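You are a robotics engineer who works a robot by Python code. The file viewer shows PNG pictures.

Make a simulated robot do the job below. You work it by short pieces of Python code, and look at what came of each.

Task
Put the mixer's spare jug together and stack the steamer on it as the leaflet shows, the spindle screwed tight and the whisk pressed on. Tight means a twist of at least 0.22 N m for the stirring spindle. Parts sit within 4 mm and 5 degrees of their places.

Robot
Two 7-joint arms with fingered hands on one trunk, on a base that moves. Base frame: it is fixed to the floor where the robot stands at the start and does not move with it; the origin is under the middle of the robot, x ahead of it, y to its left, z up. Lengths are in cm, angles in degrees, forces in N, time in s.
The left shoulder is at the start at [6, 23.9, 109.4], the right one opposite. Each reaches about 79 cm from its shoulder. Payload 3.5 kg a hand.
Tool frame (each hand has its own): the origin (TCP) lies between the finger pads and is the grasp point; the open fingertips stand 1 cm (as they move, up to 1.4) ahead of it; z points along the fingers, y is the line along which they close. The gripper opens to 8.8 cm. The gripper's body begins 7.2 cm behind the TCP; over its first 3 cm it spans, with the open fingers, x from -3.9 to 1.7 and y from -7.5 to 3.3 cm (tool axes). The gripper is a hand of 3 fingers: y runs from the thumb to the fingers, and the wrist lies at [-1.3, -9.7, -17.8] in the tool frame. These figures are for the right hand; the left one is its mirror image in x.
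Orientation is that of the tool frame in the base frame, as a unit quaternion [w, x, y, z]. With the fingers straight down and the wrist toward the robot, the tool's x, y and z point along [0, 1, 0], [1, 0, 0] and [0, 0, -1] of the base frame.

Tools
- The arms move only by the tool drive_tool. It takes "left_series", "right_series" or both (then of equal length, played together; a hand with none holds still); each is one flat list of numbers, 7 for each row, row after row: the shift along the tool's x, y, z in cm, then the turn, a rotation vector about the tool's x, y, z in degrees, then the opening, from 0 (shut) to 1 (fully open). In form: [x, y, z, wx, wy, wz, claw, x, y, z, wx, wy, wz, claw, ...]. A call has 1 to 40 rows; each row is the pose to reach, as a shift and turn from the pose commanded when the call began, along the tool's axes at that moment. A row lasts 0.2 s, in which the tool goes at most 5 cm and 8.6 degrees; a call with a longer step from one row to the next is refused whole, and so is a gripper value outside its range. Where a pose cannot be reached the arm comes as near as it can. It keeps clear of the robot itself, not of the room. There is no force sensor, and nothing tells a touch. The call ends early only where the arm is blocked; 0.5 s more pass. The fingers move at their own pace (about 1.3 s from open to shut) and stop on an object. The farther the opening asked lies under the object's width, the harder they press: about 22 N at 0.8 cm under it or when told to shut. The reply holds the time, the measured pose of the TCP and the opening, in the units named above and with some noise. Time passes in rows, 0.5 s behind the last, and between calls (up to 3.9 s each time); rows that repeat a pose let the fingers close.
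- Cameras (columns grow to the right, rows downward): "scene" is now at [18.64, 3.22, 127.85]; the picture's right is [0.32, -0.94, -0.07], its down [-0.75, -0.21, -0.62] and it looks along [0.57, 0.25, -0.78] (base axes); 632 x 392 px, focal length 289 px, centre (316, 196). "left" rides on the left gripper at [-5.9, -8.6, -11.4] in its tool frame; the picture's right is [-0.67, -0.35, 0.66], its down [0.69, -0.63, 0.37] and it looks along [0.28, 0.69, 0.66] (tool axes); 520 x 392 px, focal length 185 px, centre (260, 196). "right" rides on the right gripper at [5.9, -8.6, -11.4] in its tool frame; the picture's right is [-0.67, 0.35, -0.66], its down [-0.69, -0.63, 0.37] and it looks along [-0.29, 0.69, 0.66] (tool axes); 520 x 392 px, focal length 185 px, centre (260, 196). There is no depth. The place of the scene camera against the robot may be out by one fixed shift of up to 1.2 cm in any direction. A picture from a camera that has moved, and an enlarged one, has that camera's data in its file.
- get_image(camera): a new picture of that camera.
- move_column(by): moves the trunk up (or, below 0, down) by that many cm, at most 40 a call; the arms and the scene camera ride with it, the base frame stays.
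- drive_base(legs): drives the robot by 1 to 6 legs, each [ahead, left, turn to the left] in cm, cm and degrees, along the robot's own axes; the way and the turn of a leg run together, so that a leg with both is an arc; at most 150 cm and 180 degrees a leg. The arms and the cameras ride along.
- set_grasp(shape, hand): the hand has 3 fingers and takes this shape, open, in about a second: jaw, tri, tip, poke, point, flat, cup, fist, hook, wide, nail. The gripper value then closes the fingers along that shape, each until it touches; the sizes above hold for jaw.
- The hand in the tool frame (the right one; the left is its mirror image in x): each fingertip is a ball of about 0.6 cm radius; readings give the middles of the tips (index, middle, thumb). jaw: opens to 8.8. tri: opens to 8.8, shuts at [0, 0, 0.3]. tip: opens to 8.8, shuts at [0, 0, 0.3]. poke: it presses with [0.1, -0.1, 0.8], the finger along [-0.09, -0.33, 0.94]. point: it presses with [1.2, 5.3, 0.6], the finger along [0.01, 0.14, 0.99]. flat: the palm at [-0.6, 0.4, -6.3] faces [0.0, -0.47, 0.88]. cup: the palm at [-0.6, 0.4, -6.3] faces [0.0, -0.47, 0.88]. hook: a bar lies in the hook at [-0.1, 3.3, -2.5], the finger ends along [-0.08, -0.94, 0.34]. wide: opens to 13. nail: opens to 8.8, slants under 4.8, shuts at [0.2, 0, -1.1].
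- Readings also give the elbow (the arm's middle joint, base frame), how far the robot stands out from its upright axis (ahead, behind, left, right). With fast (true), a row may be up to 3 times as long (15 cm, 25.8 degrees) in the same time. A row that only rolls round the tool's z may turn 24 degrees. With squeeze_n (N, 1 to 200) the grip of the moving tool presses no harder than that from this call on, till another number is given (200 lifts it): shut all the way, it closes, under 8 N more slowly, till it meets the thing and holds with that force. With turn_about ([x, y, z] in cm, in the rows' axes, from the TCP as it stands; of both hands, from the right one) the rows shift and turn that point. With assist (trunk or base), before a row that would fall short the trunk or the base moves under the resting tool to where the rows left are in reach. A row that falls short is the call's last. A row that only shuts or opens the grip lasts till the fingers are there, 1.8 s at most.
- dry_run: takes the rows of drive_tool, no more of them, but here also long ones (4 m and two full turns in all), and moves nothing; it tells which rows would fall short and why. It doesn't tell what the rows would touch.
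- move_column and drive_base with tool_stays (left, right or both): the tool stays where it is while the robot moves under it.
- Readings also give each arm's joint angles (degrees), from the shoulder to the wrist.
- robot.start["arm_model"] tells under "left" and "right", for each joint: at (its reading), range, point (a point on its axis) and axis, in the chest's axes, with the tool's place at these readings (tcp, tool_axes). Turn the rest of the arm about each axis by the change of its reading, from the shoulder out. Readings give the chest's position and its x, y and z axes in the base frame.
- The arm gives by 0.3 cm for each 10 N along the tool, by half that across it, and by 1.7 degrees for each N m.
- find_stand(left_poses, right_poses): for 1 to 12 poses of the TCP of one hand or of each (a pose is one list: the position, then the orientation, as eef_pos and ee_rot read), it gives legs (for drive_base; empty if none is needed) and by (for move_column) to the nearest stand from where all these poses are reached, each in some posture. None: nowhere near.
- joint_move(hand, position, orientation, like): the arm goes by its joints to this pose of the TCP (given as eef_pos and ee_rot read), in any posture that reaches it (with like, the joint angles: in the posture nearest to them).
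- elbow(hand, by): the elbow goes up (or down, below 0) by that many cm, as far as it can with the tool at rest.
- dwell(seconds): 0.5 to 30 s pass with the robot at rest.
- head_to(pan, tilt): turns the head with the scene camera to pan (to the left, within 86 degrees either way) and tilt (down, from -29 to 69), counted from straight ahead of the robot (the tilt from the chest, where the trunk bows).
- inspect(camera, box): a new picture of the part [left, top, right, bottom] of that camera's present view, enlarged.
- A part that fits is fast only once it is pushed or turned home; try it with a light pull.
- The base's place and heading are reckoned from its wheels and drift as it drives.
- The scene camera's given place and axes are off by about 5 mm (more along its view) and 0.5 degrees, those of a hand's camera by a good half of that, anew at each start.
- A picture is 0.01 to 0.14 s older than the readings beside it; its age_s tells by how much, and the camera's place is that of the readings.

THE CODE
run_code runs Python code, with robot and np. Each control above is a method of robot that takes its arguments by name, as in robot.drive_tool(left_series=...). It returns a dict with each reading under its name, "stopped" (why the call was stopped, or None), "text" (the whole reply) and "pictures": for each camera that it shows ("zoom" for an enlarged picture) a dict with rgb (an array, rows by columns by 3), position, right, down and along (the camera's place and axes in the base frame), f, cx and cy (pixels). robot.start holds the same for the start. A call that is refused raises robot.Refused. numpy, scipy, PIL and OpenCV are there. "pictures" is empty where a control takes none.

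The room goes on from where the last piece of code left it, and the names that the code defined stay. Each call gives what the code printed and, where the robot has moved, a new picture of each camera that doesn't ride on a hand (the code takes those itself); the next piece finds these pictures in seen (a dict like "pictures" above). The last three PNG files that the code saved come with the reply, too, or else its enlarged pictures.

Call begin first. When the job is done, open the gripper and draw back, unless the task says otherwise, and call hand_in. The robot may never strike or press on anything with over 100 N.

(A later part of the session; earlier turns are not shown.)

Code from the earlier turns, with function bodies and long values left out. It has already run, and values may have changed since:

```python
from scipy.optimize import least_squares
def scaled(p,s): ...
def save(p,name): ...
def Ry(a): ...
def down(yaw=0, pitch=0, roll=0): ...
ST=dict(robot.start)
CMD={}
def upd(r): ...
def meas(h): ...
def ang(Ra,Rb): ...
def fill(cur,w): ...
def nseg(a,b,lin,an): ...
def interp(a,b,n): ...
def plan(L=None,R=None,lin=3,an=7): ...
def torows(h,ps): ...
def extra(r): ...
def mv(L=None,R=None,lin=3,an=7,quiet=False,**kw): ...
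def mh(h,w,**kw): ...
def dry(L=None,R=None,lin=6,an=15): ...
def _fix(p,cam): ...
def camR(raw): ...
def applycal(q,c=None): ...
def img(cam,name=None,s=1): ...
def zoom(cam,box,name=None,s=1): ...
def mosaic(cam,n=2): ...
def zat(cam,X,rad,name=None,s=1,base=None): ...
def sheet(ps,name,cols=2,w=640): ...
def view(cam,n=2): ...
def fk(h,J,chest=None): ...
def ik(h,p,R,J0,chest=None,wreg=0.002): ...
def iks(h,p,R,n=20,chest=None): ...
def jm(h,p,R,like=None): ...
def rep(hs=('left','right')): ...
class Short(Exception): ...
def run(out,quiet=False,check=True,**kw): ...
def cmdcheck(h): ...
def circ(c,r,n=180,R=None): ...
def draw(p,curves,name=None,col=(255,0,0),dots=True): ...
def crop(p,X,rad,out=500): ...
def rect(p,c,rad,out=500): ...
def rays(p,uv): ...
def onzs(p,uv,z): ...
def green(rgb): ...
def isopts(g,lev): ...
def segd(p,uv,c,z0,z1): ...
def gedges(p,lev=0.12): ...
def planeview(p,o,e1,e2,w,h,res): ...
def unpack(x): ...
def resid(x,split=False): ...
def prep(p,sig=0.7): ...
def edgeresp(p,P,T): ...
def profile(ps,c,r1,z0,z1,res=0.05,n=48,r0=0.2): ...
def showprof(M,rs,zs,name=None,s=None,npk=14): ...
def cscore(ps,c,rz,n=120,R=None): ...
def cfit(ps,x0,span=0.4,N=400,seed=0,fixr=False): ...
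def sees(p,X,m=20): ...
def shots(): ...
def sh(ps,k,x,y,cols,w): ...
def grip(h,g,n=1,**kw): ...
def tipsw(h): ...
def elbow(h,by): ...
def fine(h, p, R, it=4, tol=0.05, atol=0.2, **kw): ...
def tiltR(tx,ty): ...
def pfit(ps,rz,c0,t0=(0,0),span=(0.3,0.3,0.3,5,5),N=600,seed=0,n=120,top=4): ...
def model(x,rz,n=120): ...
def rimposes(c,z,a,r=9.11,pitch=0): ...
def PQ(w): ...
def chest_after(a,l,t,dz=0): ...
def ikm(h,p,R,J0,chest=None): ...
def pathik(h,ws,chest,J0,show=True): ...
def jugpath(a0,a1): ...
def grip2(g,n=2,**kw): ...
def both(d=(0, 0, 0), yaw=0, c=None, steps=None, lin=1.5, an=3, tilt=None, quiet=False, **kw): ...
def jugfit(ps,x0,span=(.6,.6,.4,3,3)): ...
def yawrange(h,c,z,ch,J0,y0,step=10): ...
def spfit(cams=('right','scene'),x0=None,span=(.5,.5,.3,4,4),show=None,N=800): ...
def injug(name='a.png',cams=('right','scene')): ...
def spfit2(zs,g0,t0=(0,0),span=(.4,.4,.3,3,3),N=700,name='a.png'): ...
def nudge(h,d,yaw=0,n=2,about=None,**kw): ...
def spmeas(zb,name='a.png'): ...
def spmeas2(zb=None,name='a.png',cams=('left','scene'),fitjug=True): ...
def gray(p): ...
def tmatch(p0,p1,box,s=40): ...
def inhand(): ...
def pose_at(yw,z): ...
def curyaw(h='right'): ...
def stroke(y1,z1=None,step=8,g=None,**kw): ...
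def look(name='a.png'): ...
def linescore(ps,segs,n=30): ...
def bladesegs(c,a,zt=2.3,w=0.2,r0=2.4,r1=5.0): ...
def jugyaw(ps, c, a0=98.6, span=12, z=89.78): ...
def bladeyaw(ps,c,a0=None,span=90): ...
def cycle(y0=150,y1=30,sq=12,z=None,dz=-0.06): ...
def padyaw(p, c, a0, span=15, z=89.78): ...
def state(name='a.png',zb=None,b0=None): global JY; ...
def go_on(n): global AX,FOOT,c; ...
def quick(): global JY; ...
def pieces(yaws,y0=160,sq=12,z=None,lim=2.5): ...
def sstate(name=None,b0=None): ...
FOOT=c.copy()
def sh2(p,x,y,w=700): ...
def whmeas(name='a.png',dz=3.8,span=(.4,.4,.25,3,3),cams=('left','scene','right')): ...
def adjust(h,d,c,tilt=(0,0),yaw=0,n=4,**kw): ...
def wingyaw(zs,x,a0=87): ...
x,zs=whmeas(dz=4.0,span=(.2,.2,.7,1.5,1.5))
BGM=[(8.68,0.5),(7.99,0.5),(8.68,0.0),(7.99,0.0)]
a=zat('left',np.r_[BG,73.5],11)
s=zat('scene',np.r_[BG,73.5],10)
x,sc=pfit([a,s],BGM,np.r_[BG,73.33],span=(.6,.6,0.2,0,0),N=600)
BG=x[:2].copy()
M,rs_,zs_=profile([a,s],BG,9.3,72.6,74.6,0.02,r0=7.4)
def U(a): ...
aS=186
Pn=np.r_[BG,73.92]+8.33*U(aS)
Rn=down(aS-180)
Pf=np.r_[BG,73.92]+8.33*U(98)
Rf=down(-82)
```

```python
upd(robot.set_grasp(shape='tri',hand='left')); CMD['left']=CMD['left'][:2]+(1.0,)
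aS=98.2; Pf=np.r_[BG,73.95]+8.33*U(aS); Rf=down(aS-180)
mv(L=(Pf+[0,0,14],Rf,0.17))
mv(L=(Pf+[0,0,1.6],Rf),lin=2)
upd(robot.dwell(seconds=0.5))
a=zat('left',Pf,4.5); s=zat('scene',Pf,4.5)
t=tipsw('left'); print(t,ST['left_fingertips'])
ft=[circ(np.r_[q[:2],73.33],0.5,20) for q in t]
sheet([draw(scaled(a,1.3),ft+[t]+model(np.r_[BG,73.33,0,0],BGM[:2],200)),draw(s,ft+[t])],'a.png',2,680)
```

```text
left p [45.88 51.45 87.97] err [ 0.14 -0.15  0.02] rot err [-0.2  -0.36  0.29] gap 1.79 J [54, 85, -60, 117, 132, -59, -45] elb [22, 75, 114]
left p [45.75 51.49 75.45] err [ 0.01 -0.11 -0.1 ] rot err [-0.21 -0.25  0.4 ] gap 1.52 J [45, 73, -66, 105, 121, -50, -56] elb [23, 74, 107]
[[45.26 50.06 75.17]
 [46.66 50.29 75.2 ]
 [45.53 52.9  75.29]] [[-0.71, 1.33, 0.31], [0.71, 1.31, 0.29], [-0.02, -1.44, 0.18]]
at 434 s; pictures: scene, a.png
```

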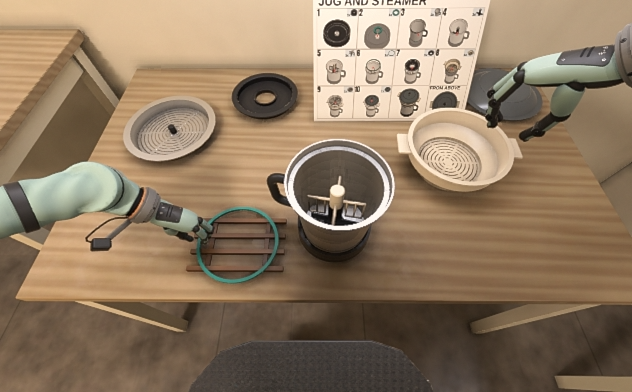

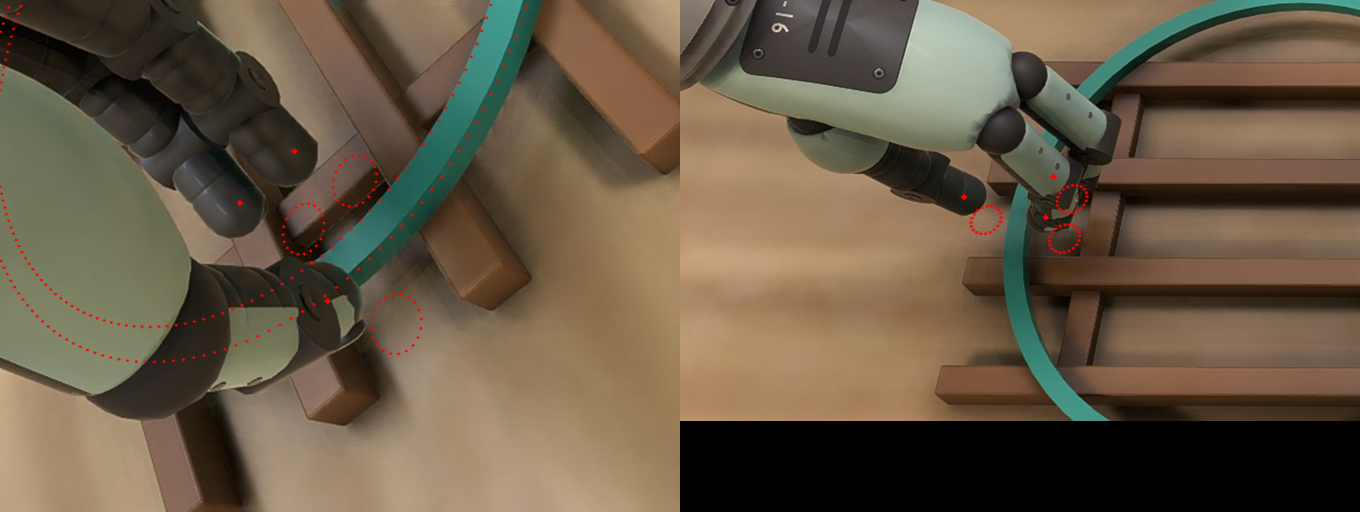

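```python
nudge('left',[-0.03,-0.1,-1.55],n=5)
grip('left',0.0,4,squeeze_n=8); print(ST['left_finger_gap'],ST['left_fingertips'],tipsw('left'))
a0_=zat('left',Pf,3)
nudge('left',[0,0,3.5],n=7)
upd(robot.dwell(seconds=1))
p,R=meas('left')
def ringfit(ps,x0,span=(.4,.4,1.0,7,7),N=2500):
    x,sc=pfit(ps,BGM,x0[:3],x0[3:],span=span,N=N); print('ring',x,round(sc,2)); return x
c0=p-8.33*U(aS)+[0,0,-1.0]
a=zat('left',c0,11); s=zat('scene',c0,11)
x=ringfit([a,s],np.r_[c0,0,0]); print(ST['left_fingertips'])
sheet([a0_,draw(a,model(x,BGM[:2])),draw(s,model(x,BGM[:2]))],'a.png',3,520)
```

```text
left p [45.82 51.18 74.05] err [ 0.11 -0.32  0.05] rot err [-0.21 -0.25  0.4 ] gap 1.52 J [44, 71, -66, 103, 120, -49, -57] elb [24, 74, 106]
0.0 [[-0.62, 0.62, 0.35], [0.65, 0.59, 0.39], [-0.01, -0.8, 0.32]] [[45.29 50.44 73.73]
 [46.54 50.66 73.7 ]
 [45.68 51.94 73.76]]
left p [45.67 51.25 77.5 ] err [-0.04 -0.25  0.  ] rot err [-0.21 -0.24 -0.18] gap 0.0 J [46, 75, -65, 108, 122, -51, -54] elb [23, 75, 108]
ring [47.35 43.5  75.32  8.25  1.05] 0.27
[[-0.88, 0.69, 0.29], [0.55, 0.6, 0.37], [-0.04, -0.76, 0.3]]
at 439 s; pictures: scene, a.png
```

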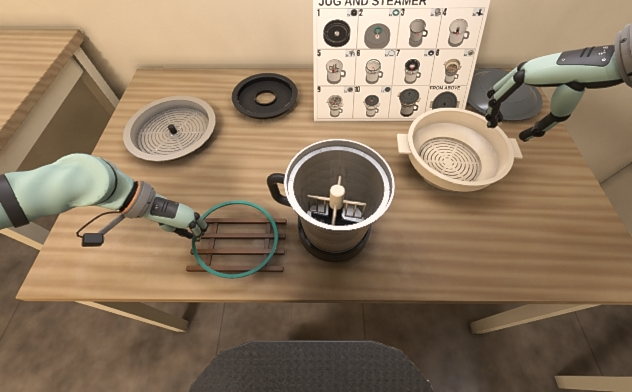

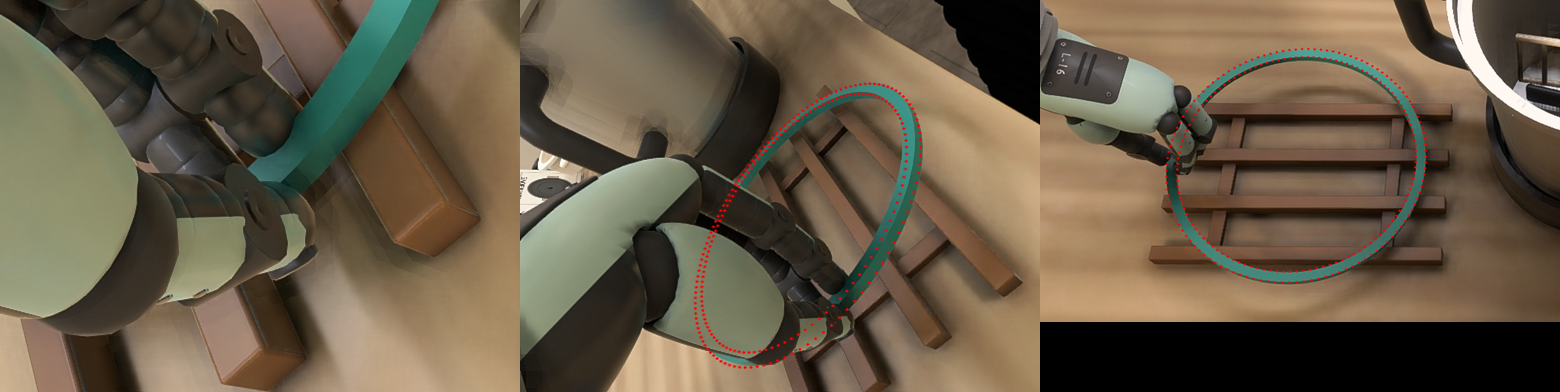

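```python
def ringfit(ps,x0,rin=8.0,rout=8.67,th=0.48,verbose=True):
    D=[]
    for p in ps:
        uv,n=gedges(p); rg_=p['rgb'].astype(float)
        q=np.clip(np.round(uv+2.5*n).astype(int),0,[rg_.shape[1]-1,rg_.shape[0]-1]); col=rg_[q[:,1],q[:,0]]
        k=(col[:,1]-col[:,0])/(col.mean(1)+25)>0.3
        uv,n=uv[k],n[k]; idx=np.random.RandomState(0).permutation(len(uv))[:600]; D.append((p,rays(p,uv[idx]),rays(p,uv[idx]+n[idx])))
    def rad(x,p,d):
        R=tiltR(x[3],x[4]); o=R.T@(p['position']-x[:3]); d=d@R
        A=(o+d*((0-o[2])/d[:,2])[:,None])[:,:2]; B=(o+d*((th-o[2])/d[:,2])[:,None])[:,:2]
        a,b=np.linalg.norm(A,axis=1),np.linalg.norm(B,axis=1); return np.minimum(a,b),np.maximum(a,b),(a+b)/2
    def f(x):
        out=[]
        for p,d,d2 in D:
            mn,mx,m=rad(x,p,d); m2=rad(x,p,d2)[2]; out.append(np.where(m2<m,mn-rout,mx-rin))
        return np.concatenate(out)
    x=np.array(x0,float)
    for fs in(0.5,0.15,0.05): x=least_squares(f,x,loss='cauchy',f_scale=fs).x
    if verbose: print('ring',x,'med res %.3f'%np.median(abs(f(x))),'lowest z %.2f'%model(x,[(8.67,0)])[0][:,2].min())
    return x
x=ringfit([a,s],x); ringfit([a],x); ringfit([s],x)
sheet([draw(a,model(x,BGM[:2])),draw(s,model(x,BGM[:2]))],'a.png',2,640)
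```

```text
ring [47.33 43.46 75.42 10.06  2.01] med res 0.029 lowest z 73.88
ring [47.36 43.86 75.86 10.35  1.34] med res 0.023 lowest z 74.29
ring [47.33 43.48 75.37  9.8   1.77] med res 0.020 lowest z 73.87
at 439 s; pictures: a.png
```

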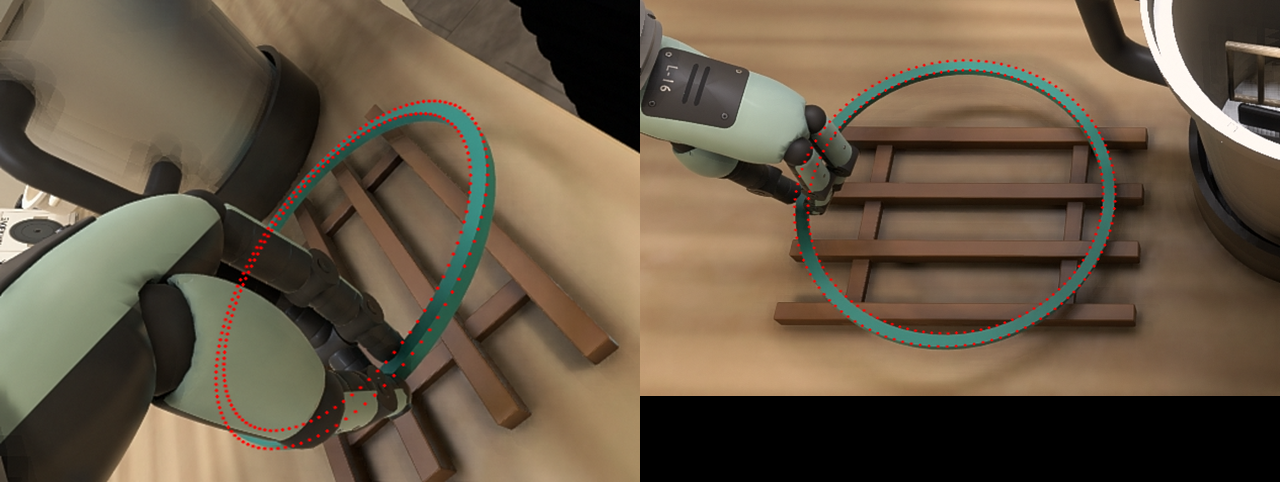

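```python
grip('left',0.0,3,squeeze_n=16)
def ringnow(x0,cams=('left','scene')):
    ps=[zat(cn,x0[:3],11) for cn in cams]; x=ringfit(ps,x0); print('   ',ST['left_fingertips']); return x,ps
x,ps=ringnow(x)
nudge('left',[0,0,1.5],n=4); x[2]+=1.5
x,ps=ringnow(x)
upd(robot.dwell(seconds=4))
x,ps=ringnow(x)
```

```text
ring [48.48 43.72 75.41 11.98 -5.92] med res 0.034 lowest z 73.41
    [[-0.85, 0.48, 0.32], [1.17, 0.57, 0.46], [0.03, -0.72, 0.36]]
left p [45.83 51.26 79.03] err [ 0.12 -0.24  0.03] rot err [-0.21 -0.24 -0.18] gap 0.02 J [47, 77, -64, 110, 123, -52, -52] elb [23, 75, 109]
ring [47.94 43.98 73.37  0.56  0.51] med res 0.033 lowest z 73.26
    [[-0.64, 0.43, 0.3], [0.62, 0.0, 0.19], [-0.08, -0.16, 0.0]]
ring [47.94 43.98 73.38  0.52  0.5 ] med res 0.032 lowest z 73.27
    [[-0.76, 0.34, 0.26], [0.78, -0.62, -0.05], [-0.06, 0.52, -0.11]]
at 445 s; pictures: scene, 1051_zoom.png, 1054_zoom.png, 1056_zoom.png
```

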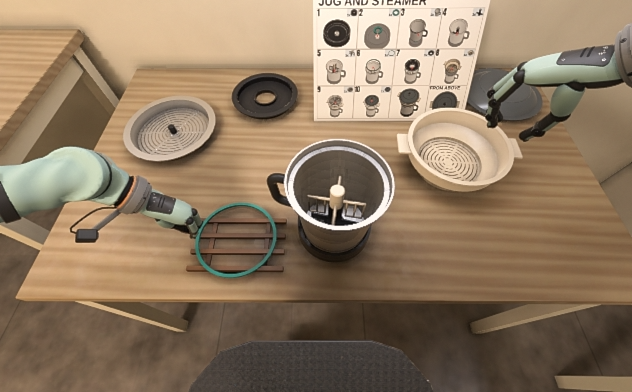

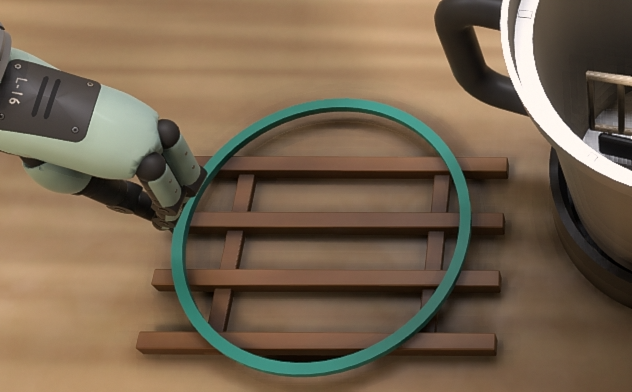

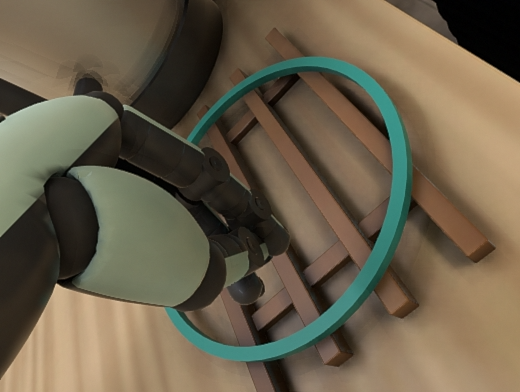

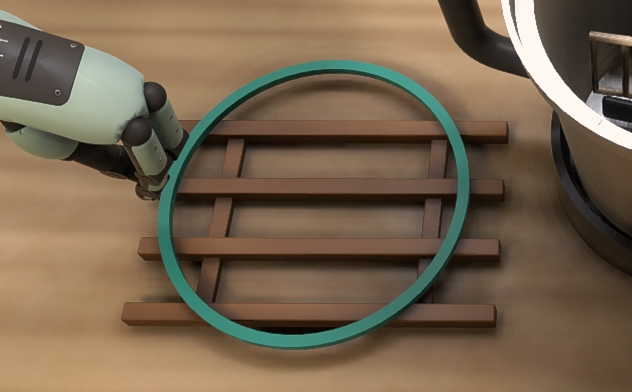

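```python
grip('left',0.22,2)
mv(L=(CMD['left'][0]+[0,0,6],None),lin=2)
aS=0
Rf=down(aS,-12)
Pf=np.r_[x[:2],73.5]+8.33*U(aS)-Rf@[0,0,0.3]
dry(L=[(Pf+[0,3,10],Rf),(Pf,Rf)])
mv(L=(Pf+[0,3,10],Rf))
mv(L=(Pf+[0,0,2],Rf),lin=2)
upd(robot.dwell(seconds=0.5))
s=zat('scene',x[:3],11); a=zat('left',Pf,5)
x=ringfit([s],x)
xl,sc=pfit([a],BGM,np.r_[x[:2],73.33],span=(.4,.4,0,0,0),N=400,n=400); print(xl,sc)
t=tipsw('left'); print(t,np.linalg.norm(t[:,:2]-xl[:2],axis=1))
sheet([draw(scaled(a,1.3),[t]+model(xl,BGM[:2],300)),draw(s,[t])],'a.png',2,680)
```

```text
left p [45.71 51.32 85.03] err [-0.   -0.18  0.03] rot err [-0.21 -0.24 -0.18] gap 1.87 J [52, 83, -63, 115, 128, -55, -48] elb [22, 76, 113]
8 rows: ['every row is in reach']
left p [56.34 46.72 83.7 ] err [ 0.13 -0.26 -0.09] rot err [-0.01 -0.17  0.08] gap 1.87 J [38, 57, -49, 124, 38, -79, 88] elb [25, 70, 100]
left p [56.21 43.84 75.67] err [-0.   -0.14 -0.12] rot err [-0.01 -0.17  0.08] gap 1.87 J [34, 47, -55, 113, 22, -72, 88] elb [24, 67, 95]
ring [47.92 44.02 73.36  0.43  0.2 ] med res 0.015 lowest z 73.29
[47.9  43.94 73.33  0.    0.  ] 0.0778984661784428
[[57.78 43.04 75.67]
 [57.82 44.63 75.67]
 [54.72 43.86 75.08]] [9.92 9.94 6.82]
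at 454 s; pictures: scene, a.png
```

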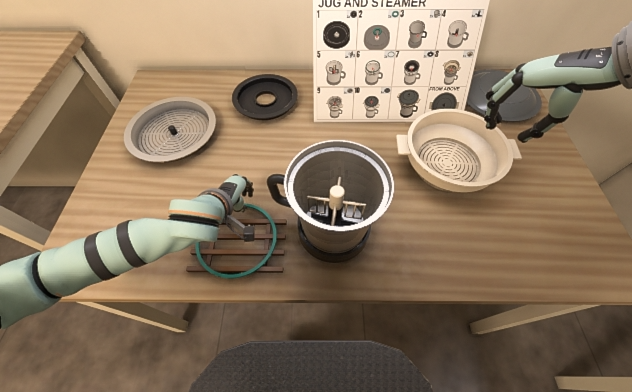

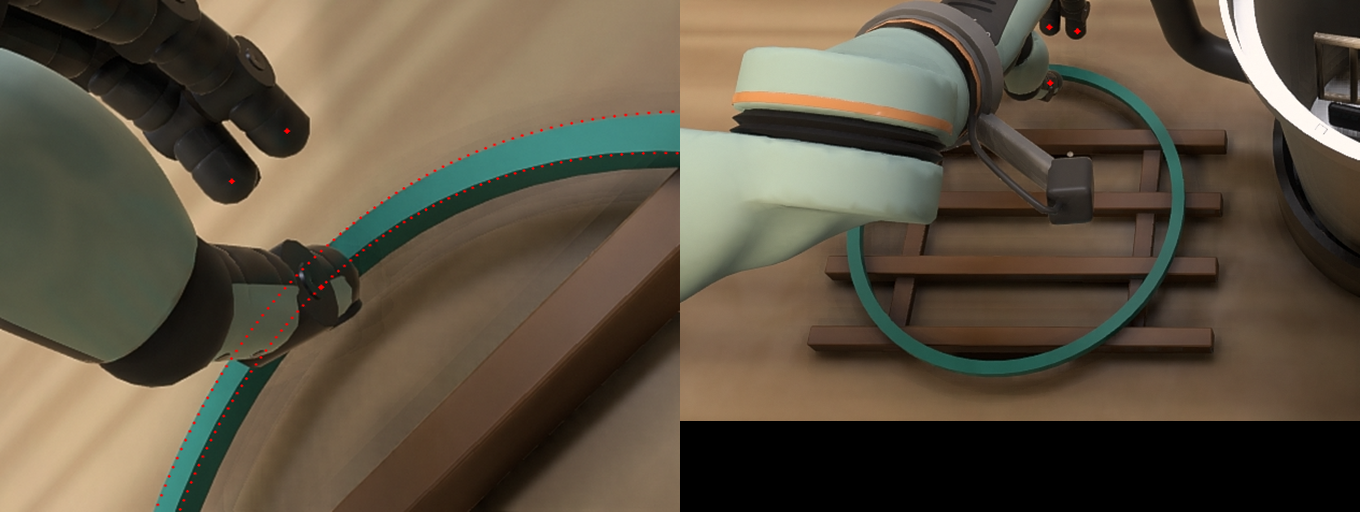

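```python
nudge('left',[0,0,-1.92],n=5)
grip('left',0.12,1)
grip('left',0.0,4,squeeze_n=5); print(ST['left_fingertips'],tipsw('left'))
a0_=zat('left',Pf,3)
nudge('left',[0,0,2.5],n=6); x[2]+=2
x,ps=ringnow(x)
for k in range(2):
    upd(robot.dwell(seconds=4)); x,ps=ringnow(x)
sheet([a0_,zat('left',meas('left')[0],3),draw(ps[1],model(x,BGM[:2]))],'a.png',3,520)
```

```text
left p [56.25 43.74 74.12] err [ 0.04 -0.24  0.25] rot err [-0.01 -0.17  0.08] gap 1.87 J [33, 46, -56, 110, 19, -70, 88] elb [25, 67, 94]
[[-0.66, 0.47, 0.27], [0.67, 0.61, 0.33], [0.0, -0.9, 0.14]] [[56.76 43.08 73.96]
 [56.9  44.41 73.93]
 [55.39 43.74 73.79]]
left p [56.25 43.84 76.43] err [ 0.04 -0.14  0.06] rot err [-0.01 -0.17  0.08] gap 0.29 J [35, 48, -55, 114, 23, -74, 89] elb [25, 67, 95]
ring [47.96 43.89 74.61  0.65 -8.76] med res 0.021 lowest z 73.28
    [[-0.66, 0.47, 0.27], [0.82, 0.54, 0.32], [0.0, -0.9, 0.14]]
ring [47.95 43.89 74.67 -1.24 -8.38] med res 0.022 lowest z 73.39
    [[-0.59, 0.52, 0.36], [0.82, 0.54, 0.32], [0.09, -0.83, 0.23]]
ring [47.96 43.88 74.61  0.44 -8.7 ] med res 0.021 lowest z 73.30
    [[-0.73, 0.55, 0.27], [0.63, 0.61, 0.34], [0.09, -0.83, 0.23]]
at 467 s; pictures: scene, a.png
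```

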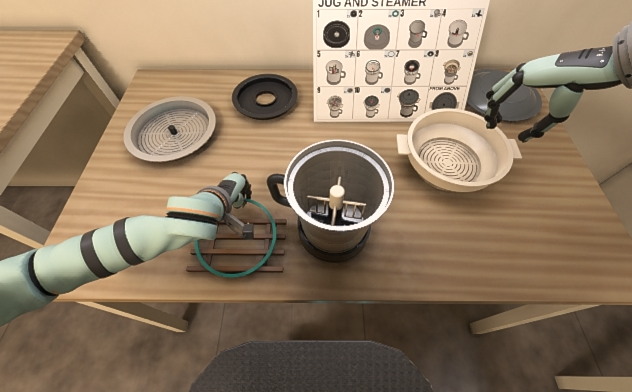

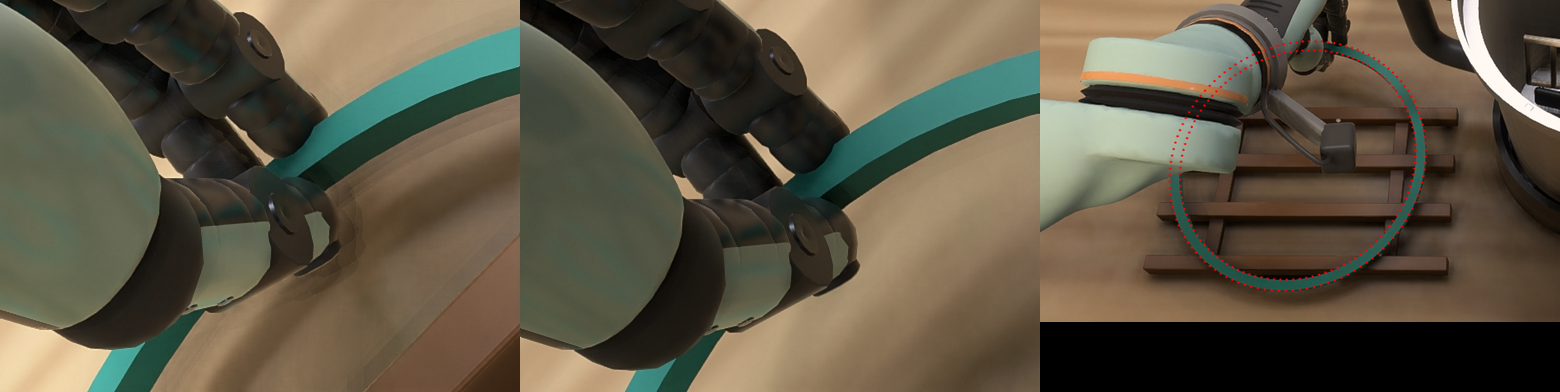

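```python
nudge('left',[0,0,-2.45],n=6)
grip('left',0.17,2)
nudge('left',[0,0,-0.35],n=3)
x[2]=73.35;x[3:]=0; x,ps=ringnow(x,('scene',))
grip('left',0.0,4,squeeze_n=6); grip('left',0.0,2,squeeze_n=9); print(ST['left_fingertips'],tipsw('left'))
a0_=zat('left',Pf,3)
nudge('left',[0,0,2.5],n=6); x[2]+=2
x,ps=ringnow(x)
for k in range(2):
    upd(robot.dwell(seconds=4)); x,ps=ringnow(x)
sheet([a0_,zat('left',meas('left')[0],3),draw(ps[1],model(x,BGM[:2]))],'a.png',3,520)
```

```text
left p [56.25 43.69 73.93] err [ 0.04 -0.29  0.01] rot err [-0.01 -0.17  0.08] gap 0.3 J [33, 46, -56, 110, 19, -70, 88] elb [24, 66, 94]
left p [56.43 43.8  73.73] err [ 0.22 -0.18  0.16] rot err [-0.01 -0.17  0.08] gap 1.48 J [33, 46, -56, 110, 19, -69, 88] elb [24, 67, 94]
ring [47.97 43.86 73.4   0.81 -0.05] med res 0.014 lowest z 73.28
    [[-0.75, 1.25, 0.24], [0.67, 1.42, 0.35], [-0.01, -1.37, 0.23]]
[[-0.91, 0.46, 0.4], [0.77, 0.52, 0.4], [0.05, -0.73, 0.22]] [[56.96 42.88 73.45]
 [57.01 44.56 73.46]
 [55.75 43.84 73.37]]
left p [56.33 43.8  76.35] err [ 0.12 -0.18  0.28] rot err [-0.01 -0.17  0.08] gap 0.01 J [34, 47, -54, 114, 23, -73, 88] elb [25, 67, 95]
ring [48.01 43.82 74.64  0.88 -9.38] med res 0.022 lowest z 73.22
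    [[-0.75, 0.42, 0.45], [0.78, 0.5, 0.25], [0.05, -0.86, 0.22]]
ring [48.01 43.82 74.64  0.68 -9.31] med res 0.023 lowest z 73.24
    [[-0.75, 0.42, 0.45], [0.71, 0.49, 0.21], [-0.09, -0.8, 0.16]]
ring [48.02 44.15 74.74 -1.23 -9.02] med res 0.019 lowest z 73.36
    [[-0.57, 0.38, 0.31], [0.74, 0.51, 0.24], [-0.05, -0.87, 0.26]]
at 482 s; pictures: scene, a.png
```

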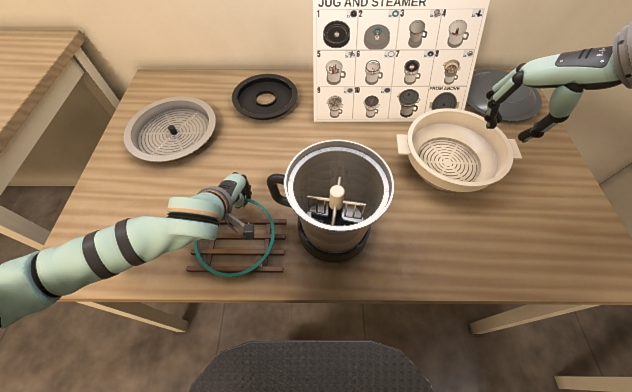

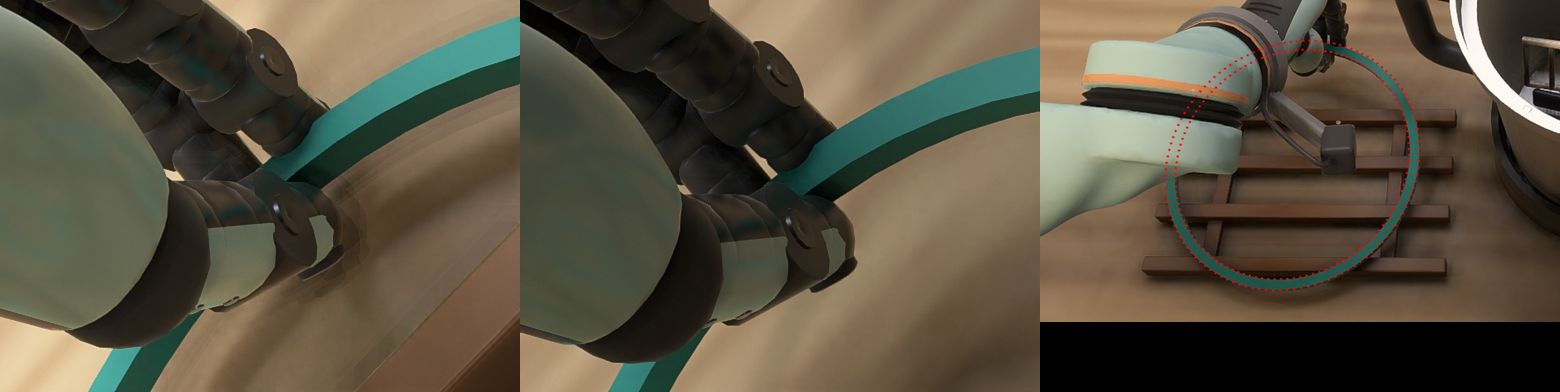

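```python
nudge('left',[0,0,1.5],n=5); x[2]+=1
x,ps=ringnow(x)
upd(robot.dwell(seconds=3)); x,ps=ringnow(x)
sheet([zat('left',meas('left')[0],3),draw(ps[0],model(x,BGM[:2])),draw(ps[1],model(x,BGM[:2]))],'a.png',3,520)
```

```text
left p [56.27 43.89 77.51] err [ 0.06 -0.09 -0.06] rot err [-0.01 -0.17  0.08] gap 0.08 J [35, 48, -54, 116, 25, -75, 88] elb [25, 67, 96]
ring [ 48.14  44.12  75.61  -1.63 -12.24] med res 0.022 lowest z 73.75
    [[-0.72, 0.41, 0.37], [0.74, 0.51, 0.24], [-0.05, -0.87, 0.26]]
ring [ 48.12  44.2   75.81  -0.22 -10.51] med res 0.020 lowest z 74.23
    [[-0.69, 0.47, 0.4], [0.71, 0.52, 0.43], [-0.05, -0.87, 0.26]]
at 487 s; pictures: scene, a.png
```

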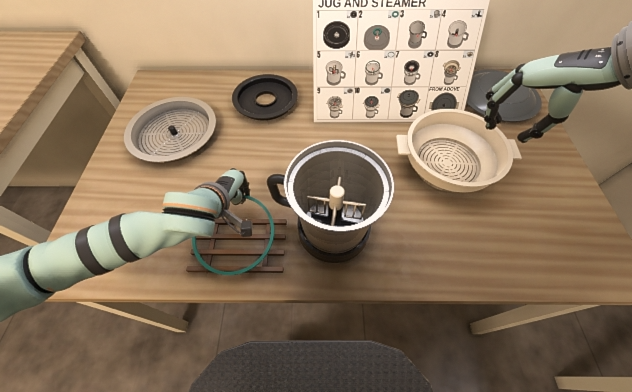

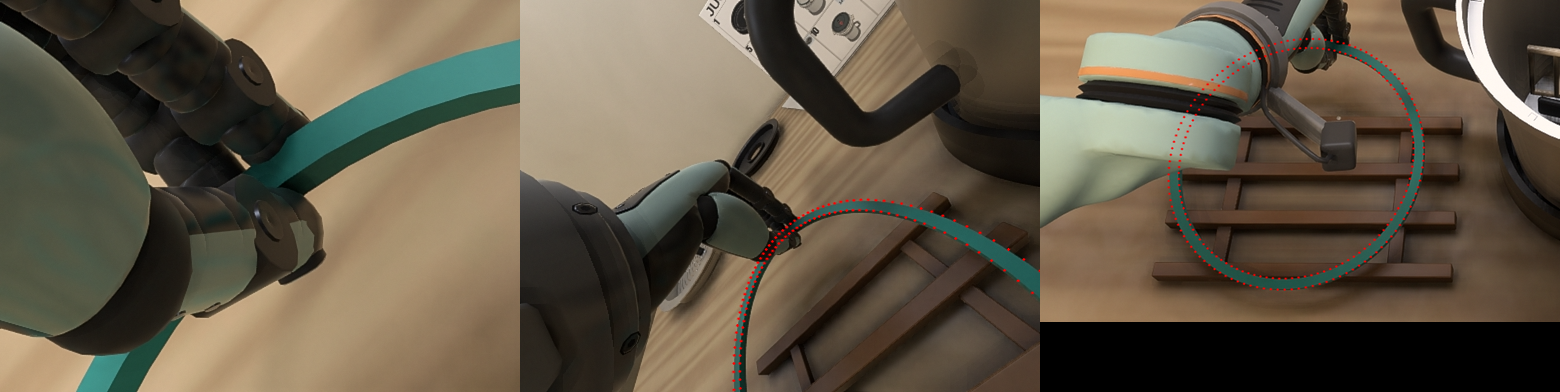

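```python
p,R=meas('left'); ringT=(R.T@(x[:3]-p),R.T@tiltR(*x[3:]))
def ringpred():
    p,R=meas('left'); n=R@ringT[1][:,2]; return np.r_[p+R@ringT[0],np.degrees(-np.arcsin(n[1])),np.degrees(np.arcsin(n[0]))]
def ringchk(cams=('left','scene')):
    global ringT
    x0=ringpred(); print('pred',x0); x,ps=ringnow(x0,cams); p,R=meas('left'); ringT=(R.T@(x[:3]-p),R.T@tiltR(*x[3:])); return x,ps,np.linalg.norm(x[:3]-x0[:3])
mv(L=(CMD['left'][0]+[0,1.5,0],down(-10,-17)),lin=0.6,an=2)
upd(robot.dwell(seconds=3))
x,ps,dev=ringchk()
Rp=down(-35,-17); Pp=np.r_[FOOT,92.2]+8.3*U(-35)
dry(L=[([56,47,98],None),(Pp+[0,0,5],Rp),(Pp,Rp)])
```

```text
left p [56.45 45.41 77.67] err [ 0.24 -0.07  0.1 ] rot err [-0.28 -0.2   0.2 ] gap 0.0 J [34, 56, -56, 116, 17, -55, 81] elb [23, 70, 98]
pred [ 48.66  47.06  75.26  -3.07 -15.27]
ring [ 48.46  46.91  75.31  -2.15 -13.53] med res 0.016 lowest z 73.26
    [[-0.69, 0.47, 0.4], [0.71, 0.52, 0.43], [-0.05, -0.87, 0.26]]
10 rows: ['every row is in reach']
at 491 s; pictures: scene, 1145_zoom.png, 1147_zoom.png
```

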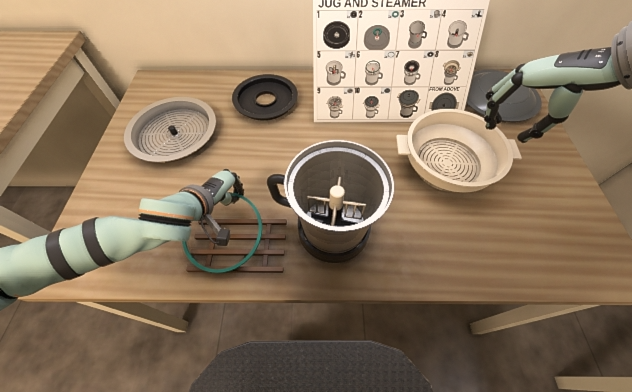

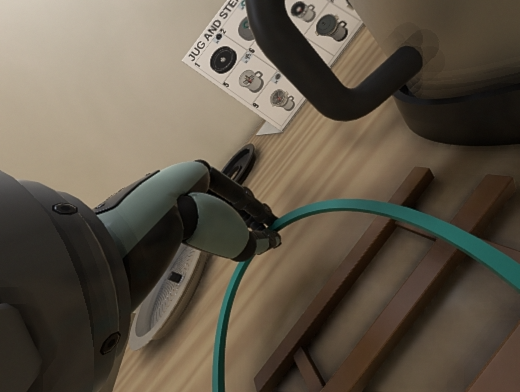

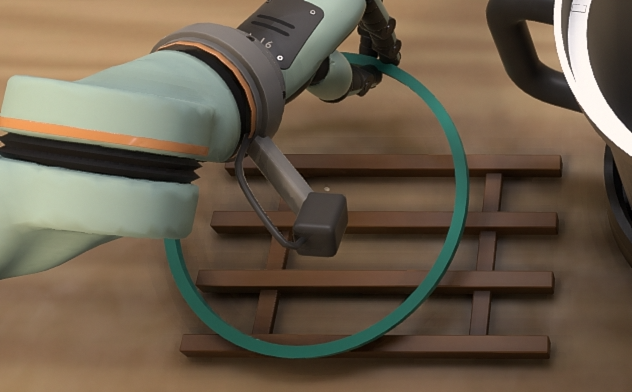

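```python
mv(L=(CMD['left'][0]+[0,0,1.5],down(-10,-7)),lin=0.6,an=2)
upd(robot.dwell(seconds=2))
x,ps,dev=ringchk()
upd(robot.dwell(seconds=2))
x,ps,dev=ringchk()
save(draw(ps[1],model(x,BGM[:2])),'a.png')
```

```text
left p [56.25 45.28 79.05] err [ 0.04 -0.2  -0.02] rot err [-0.29 -0.06  0.06] gap 0.0 J [43, 58, -58, 116, 38, -64, 77] elb [27, 70, 101]
pred [47.97 46.88 78.17 -0.48 -3.53]
ring [48.05 46.89 78.01 -1.07 -6.94] med res 0.022 lowest z 76.95
    [[-0.69, 0.47, 0.4], [0.71, 0.52, 0.43], [-0.05, -0.87, 0.26]]
pred [48.05 46.89 78.01 -1.07 -6.93]
ring [48.02 46.63 77.56 -2.23 -9.59] med res 0.022 lowest z 76.08
    [[-0.69, 0.47, 0.4], [0.73, 0.43, 0.42], [-0.09, -0.79, 0.31]]
at 497 s; pictures: scene, a.png
```

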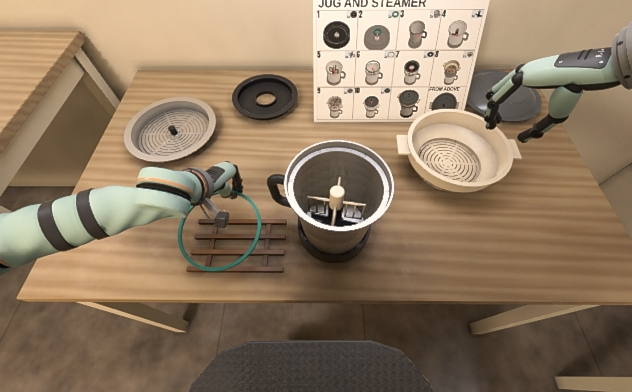

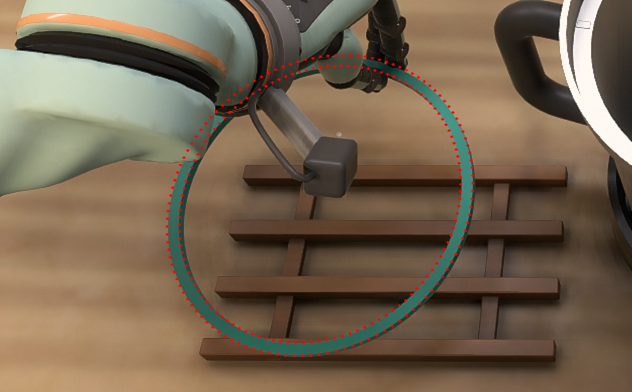

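```python
Rp=down(-35,-5)
cT=Rp@ringT[0]; Pp=np.r_[FOOT,0]-[cT[0],cT[1],0]+[0,0,95.3]
print(Pp)
p0=CMD['left'][0]
mv(L=[(p0+[0,0.5,2],None),([p0[0],p0[1]+1,95],None),([p0[0],p0[1]-1,97],None),(Pp+[0,1.5,1.5],Rp),(Pp,Rp)],lin=1.6,an=3)
x,ps,dev=ringchk(('left','scene','right'))
sheet([draw(p,model(x,BGM[:2])) for p in ps],'a.png',3,520)
```

```text
[60.64 18.63 95.3 ]
left p [60.84 18.51 95.51] err [ 0.2  -0.12  0.21] rot err [-0.35 -0.16  0.23] gap 0.0 J [81, 25, -62, 99, 71, -82, 70] elb [43, 53, 108]
pred [53.91 23.21 94.27 -4.96 -6.34]
ring [53.96 22.99 93.73 -3.65 -7.75] med res 0.033 lowest z 92.44
    [[-0.69, 0.47, 0.4], [0.73, 0.43, 0.42], [-0.09, -0.79, 0.31]]
at 504 s; pictures: scene, a.png
```

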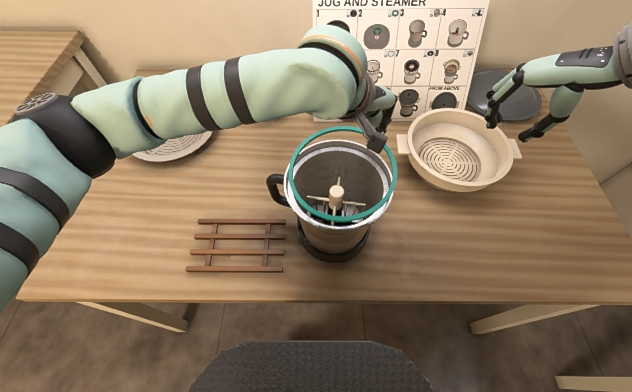

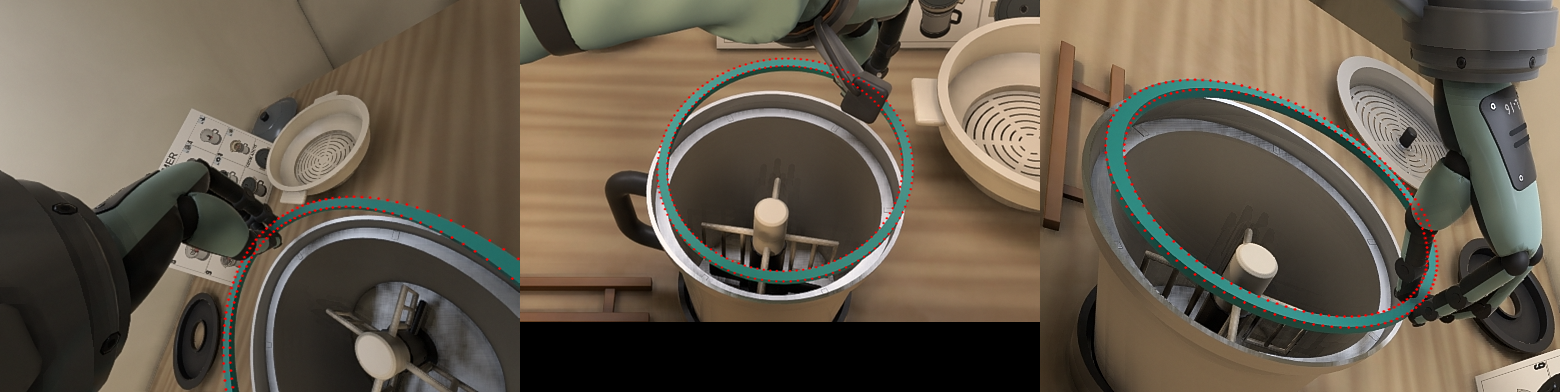

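```python
d=FOOT+0.1*U(-30)[:2]-x[:2]
nudge('left',np.r_[d,-0.7],n=3)
x,ps,dev=ringchk(('scene','right'))
d=FOOT+0.08*U(-30)[:2]-x[:2]
nudge('left',np.r_[d,-1.4],n=5)
x,ps,dev=ringchk(('scene','right'))
sheet([draw(p,model(x,BGM[:2])) for p in ps],'a.png',2,680)
```

```text
left p [60.54 18.88 94.79] err [ 0.04 -0.07  0.19] rot err [-0.35 -0.16  0.23] gap 0.0 J [80, 26, -62, 100, 70, -81, 70] elb [43, 54, 108]
pred [53.66 23.36 93.01 -3.64 -7.74]
ring [53.72 23.44 93.1  -4.1  -7.22] med res 0.024 lowest z 91.85
    [[-0.69, 0.47, 0.4], [0.73, 0.43, 0.42], [-0.09, -0.79, 0.31]]
left p [60.7  18.63 93.45] err [ 0.13 -0.21  0.25] rot err [-0.35 -0.16  0.23] gap 0.0 J [79, 25, -63, 100, 68, -80, 69] elb [43, 53, 107]
pred [53.88 23.19 91.76 -4.09 -7.22]
ring [53.74 23.28 91.78 -4.22 -7.17] med res 0.029 lowest z 90.52
    [[-0.69, 0.47, 0.4], [0.73, 0.43, 0.42], [-0.09, -0.79, 0.31]]
at 506 s; pictures: scene, a.png
```

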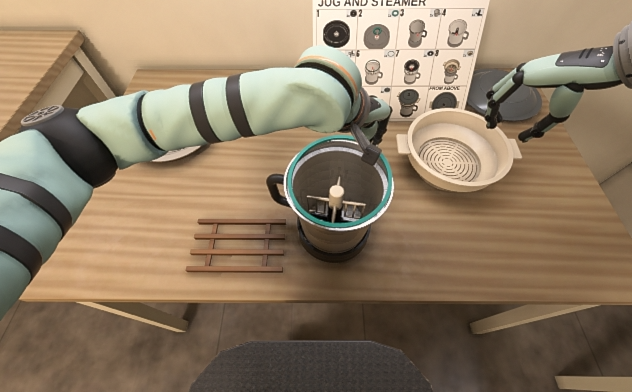

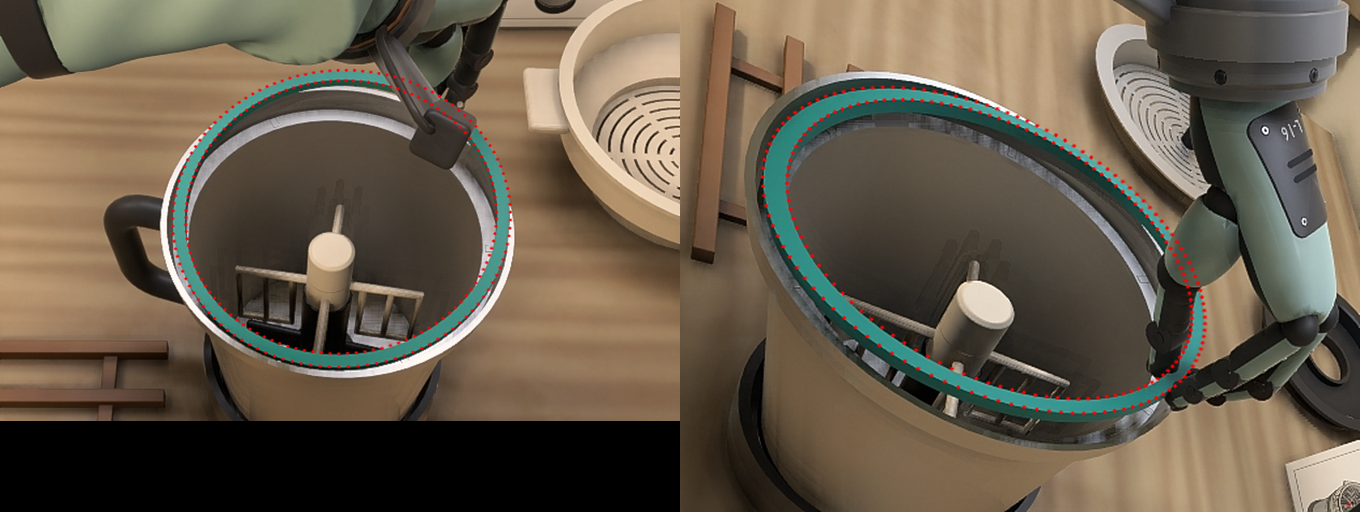

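```python
nudge('left',np.r_[(FOOT-x[:2])*0.7,-1.15],n=5)
x,ps,dev=ringchk(('scene','right'))
grip('left',0.22,3)
nudge('left',[0,0,5],n=5)
x,ps=ringnow(np.r_[FOOT,89.8,0,0],('left','scene','right'))
sheet(ps,'a.png',3,520)
```

```text
left p [60.6  18.72 92.23] err [ 0.04 -0.17  0.18] rot err [-0.35 -0.16  0.23] gap 0.0 J [77, 25, -64, 99, 66, -79, 69] elb [43, 53, 106]
pred [53.64 23.37 90.56 -4.21 -7.16]
ring [53.77 23.32 90.77 -3.85 -5.42] med res 0.049 lowest z 89.77
    [[-0.69, 0.47, 0.4], [0.73, 0.43, 0.42], [-0.09, -0.79, 0.31]]
left p [60.49 18.65 97.17] err [-0.07 -0.24  0.12] rot err [-0.35 -0.16  0.23] gap 2.01 J [83, 26, -61, 101, 74, -84, 71] elb [43, 53, 109]
ring [53.71 23.32 90.55 -0.94 -4.87] med res 0.219 lowest z 89.80
    [[-0.8, 1.61, 0.3], [0.7, 1.64, 0.38], [0.03, -1.73, 0.37]]
at 511 s; pictures: scene, a.png
```

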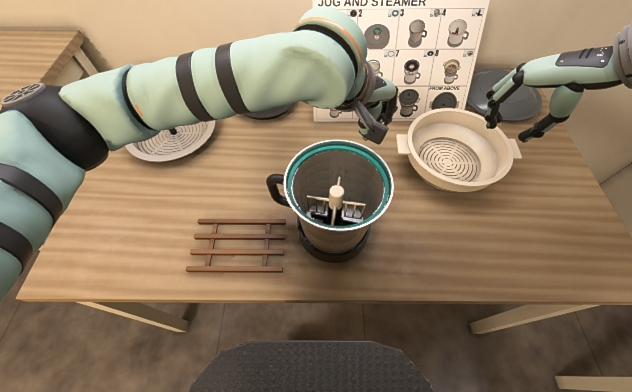

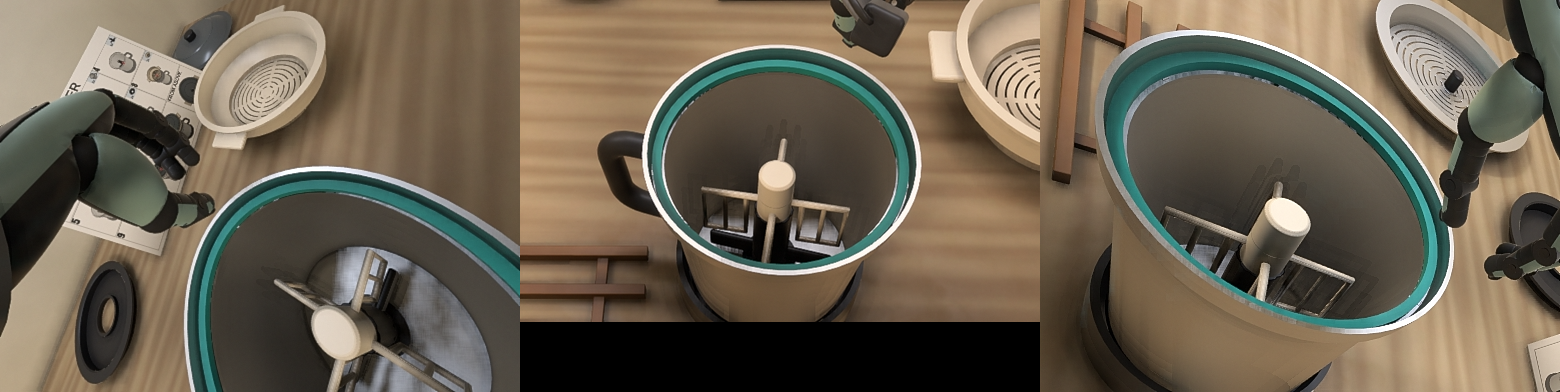

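```python
xx,sc=pfit(ps,[(8.0,0.48),(8.0,0.0),(8.66,0.48)],np.r_[FOOT,89.8],span=(.3,.3,.8,4,4),N=2500); print(xx,sc)
z1=zat('right',np.r_[FOOT+8.3*U(20)[:2],90.3],3); z2=zat('scene',np.r_[FOOT+8.3*U(0)[:2],90.3],3); z3=zat('left',np.r_[FOOT+8.3*U(-45)[:2],90.3],3); z4=zat('right',np.r_[FOOT+8.3*U(120)[:2],90.3],3)
sheet([draw(z,model(np.r_[FOOT,89.78,0,0],[(8.0,0.48),(8.0,0.0)],200)) for z in(z1,z2,z3,z4)],'a.png',2,600)
```

```text
[53.68 23.34 89.9   0.01 -0.17] 0.3894900751214887
at 511 s; pictures: a.png
```

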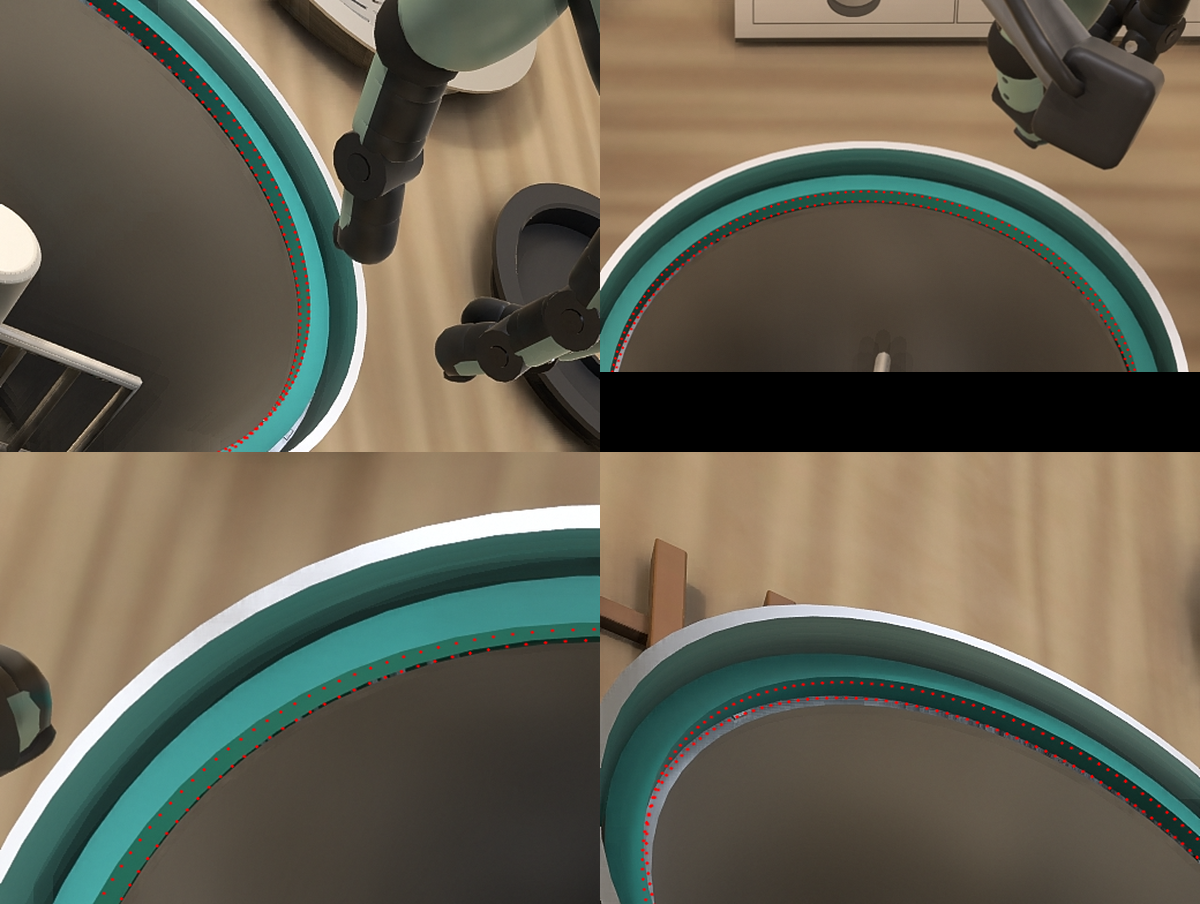

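```python
LID0=np.array([93,49.5]); TR0=np.array([78,73.0])
LV=[];TV=[]
mv(L=([60,30,104],down(-35,-5),0.6))
def shots():
    upd(robot.dwell(seconds=0.5)); LV.append(zat('left',np.r_[LID0,73.5],11)); TV.append(zat('left',np.r_[TR0,74],13))
ws=[([68,60,102],down(10,-10)),([74,66,96],down(15,-20)),([62,78,100],down(40,-10))]
dry(L=ws)
for w in ws: mv(L=w); shots()
LV.append(zat('scene',np.r_[LID0,73.5],10)); TV.append(zat('scene',np.r_[TR0,74],12))
sheet(LV+TV,'a.png',4,400)
```

```text
left p [ 60.    29.73 104.15] err [ 0.   -0.27  0.15] rot err [-0.35 -0.16  0.23] gap 5.26 J [83, 47, -52, 111, 90, -85, 63] elb [40, 62, 113]
11 rows: ['every row is in reach']
left p [ 67.79  59.47 101.82] err [-0.21 -0.53 -0.18] rot err [-0.05 -0.11  0.01] gap 5.26 J [68, 70, -47, 100, 76, -78, 72] elb [30, 72, 114]
left p [73.62 65.83 96.19] err [-0.38 -0.17  0.19] rot err [-0.15 -0.06 -0.09] gap 5.26 J [61, 63, -46, 84, 53, -58, 67] elb [31, 71, 109]
left p [ 61.98  77.81 100.03] err [-0.02 -0.19  0.03] rot err [-0.12  0.02  0.11] gap 5.26 J [56, 84, -42, 94, 72, -79, 86] elb [23, 75, 115]
at 520 s; pictures: scene, a.png
```

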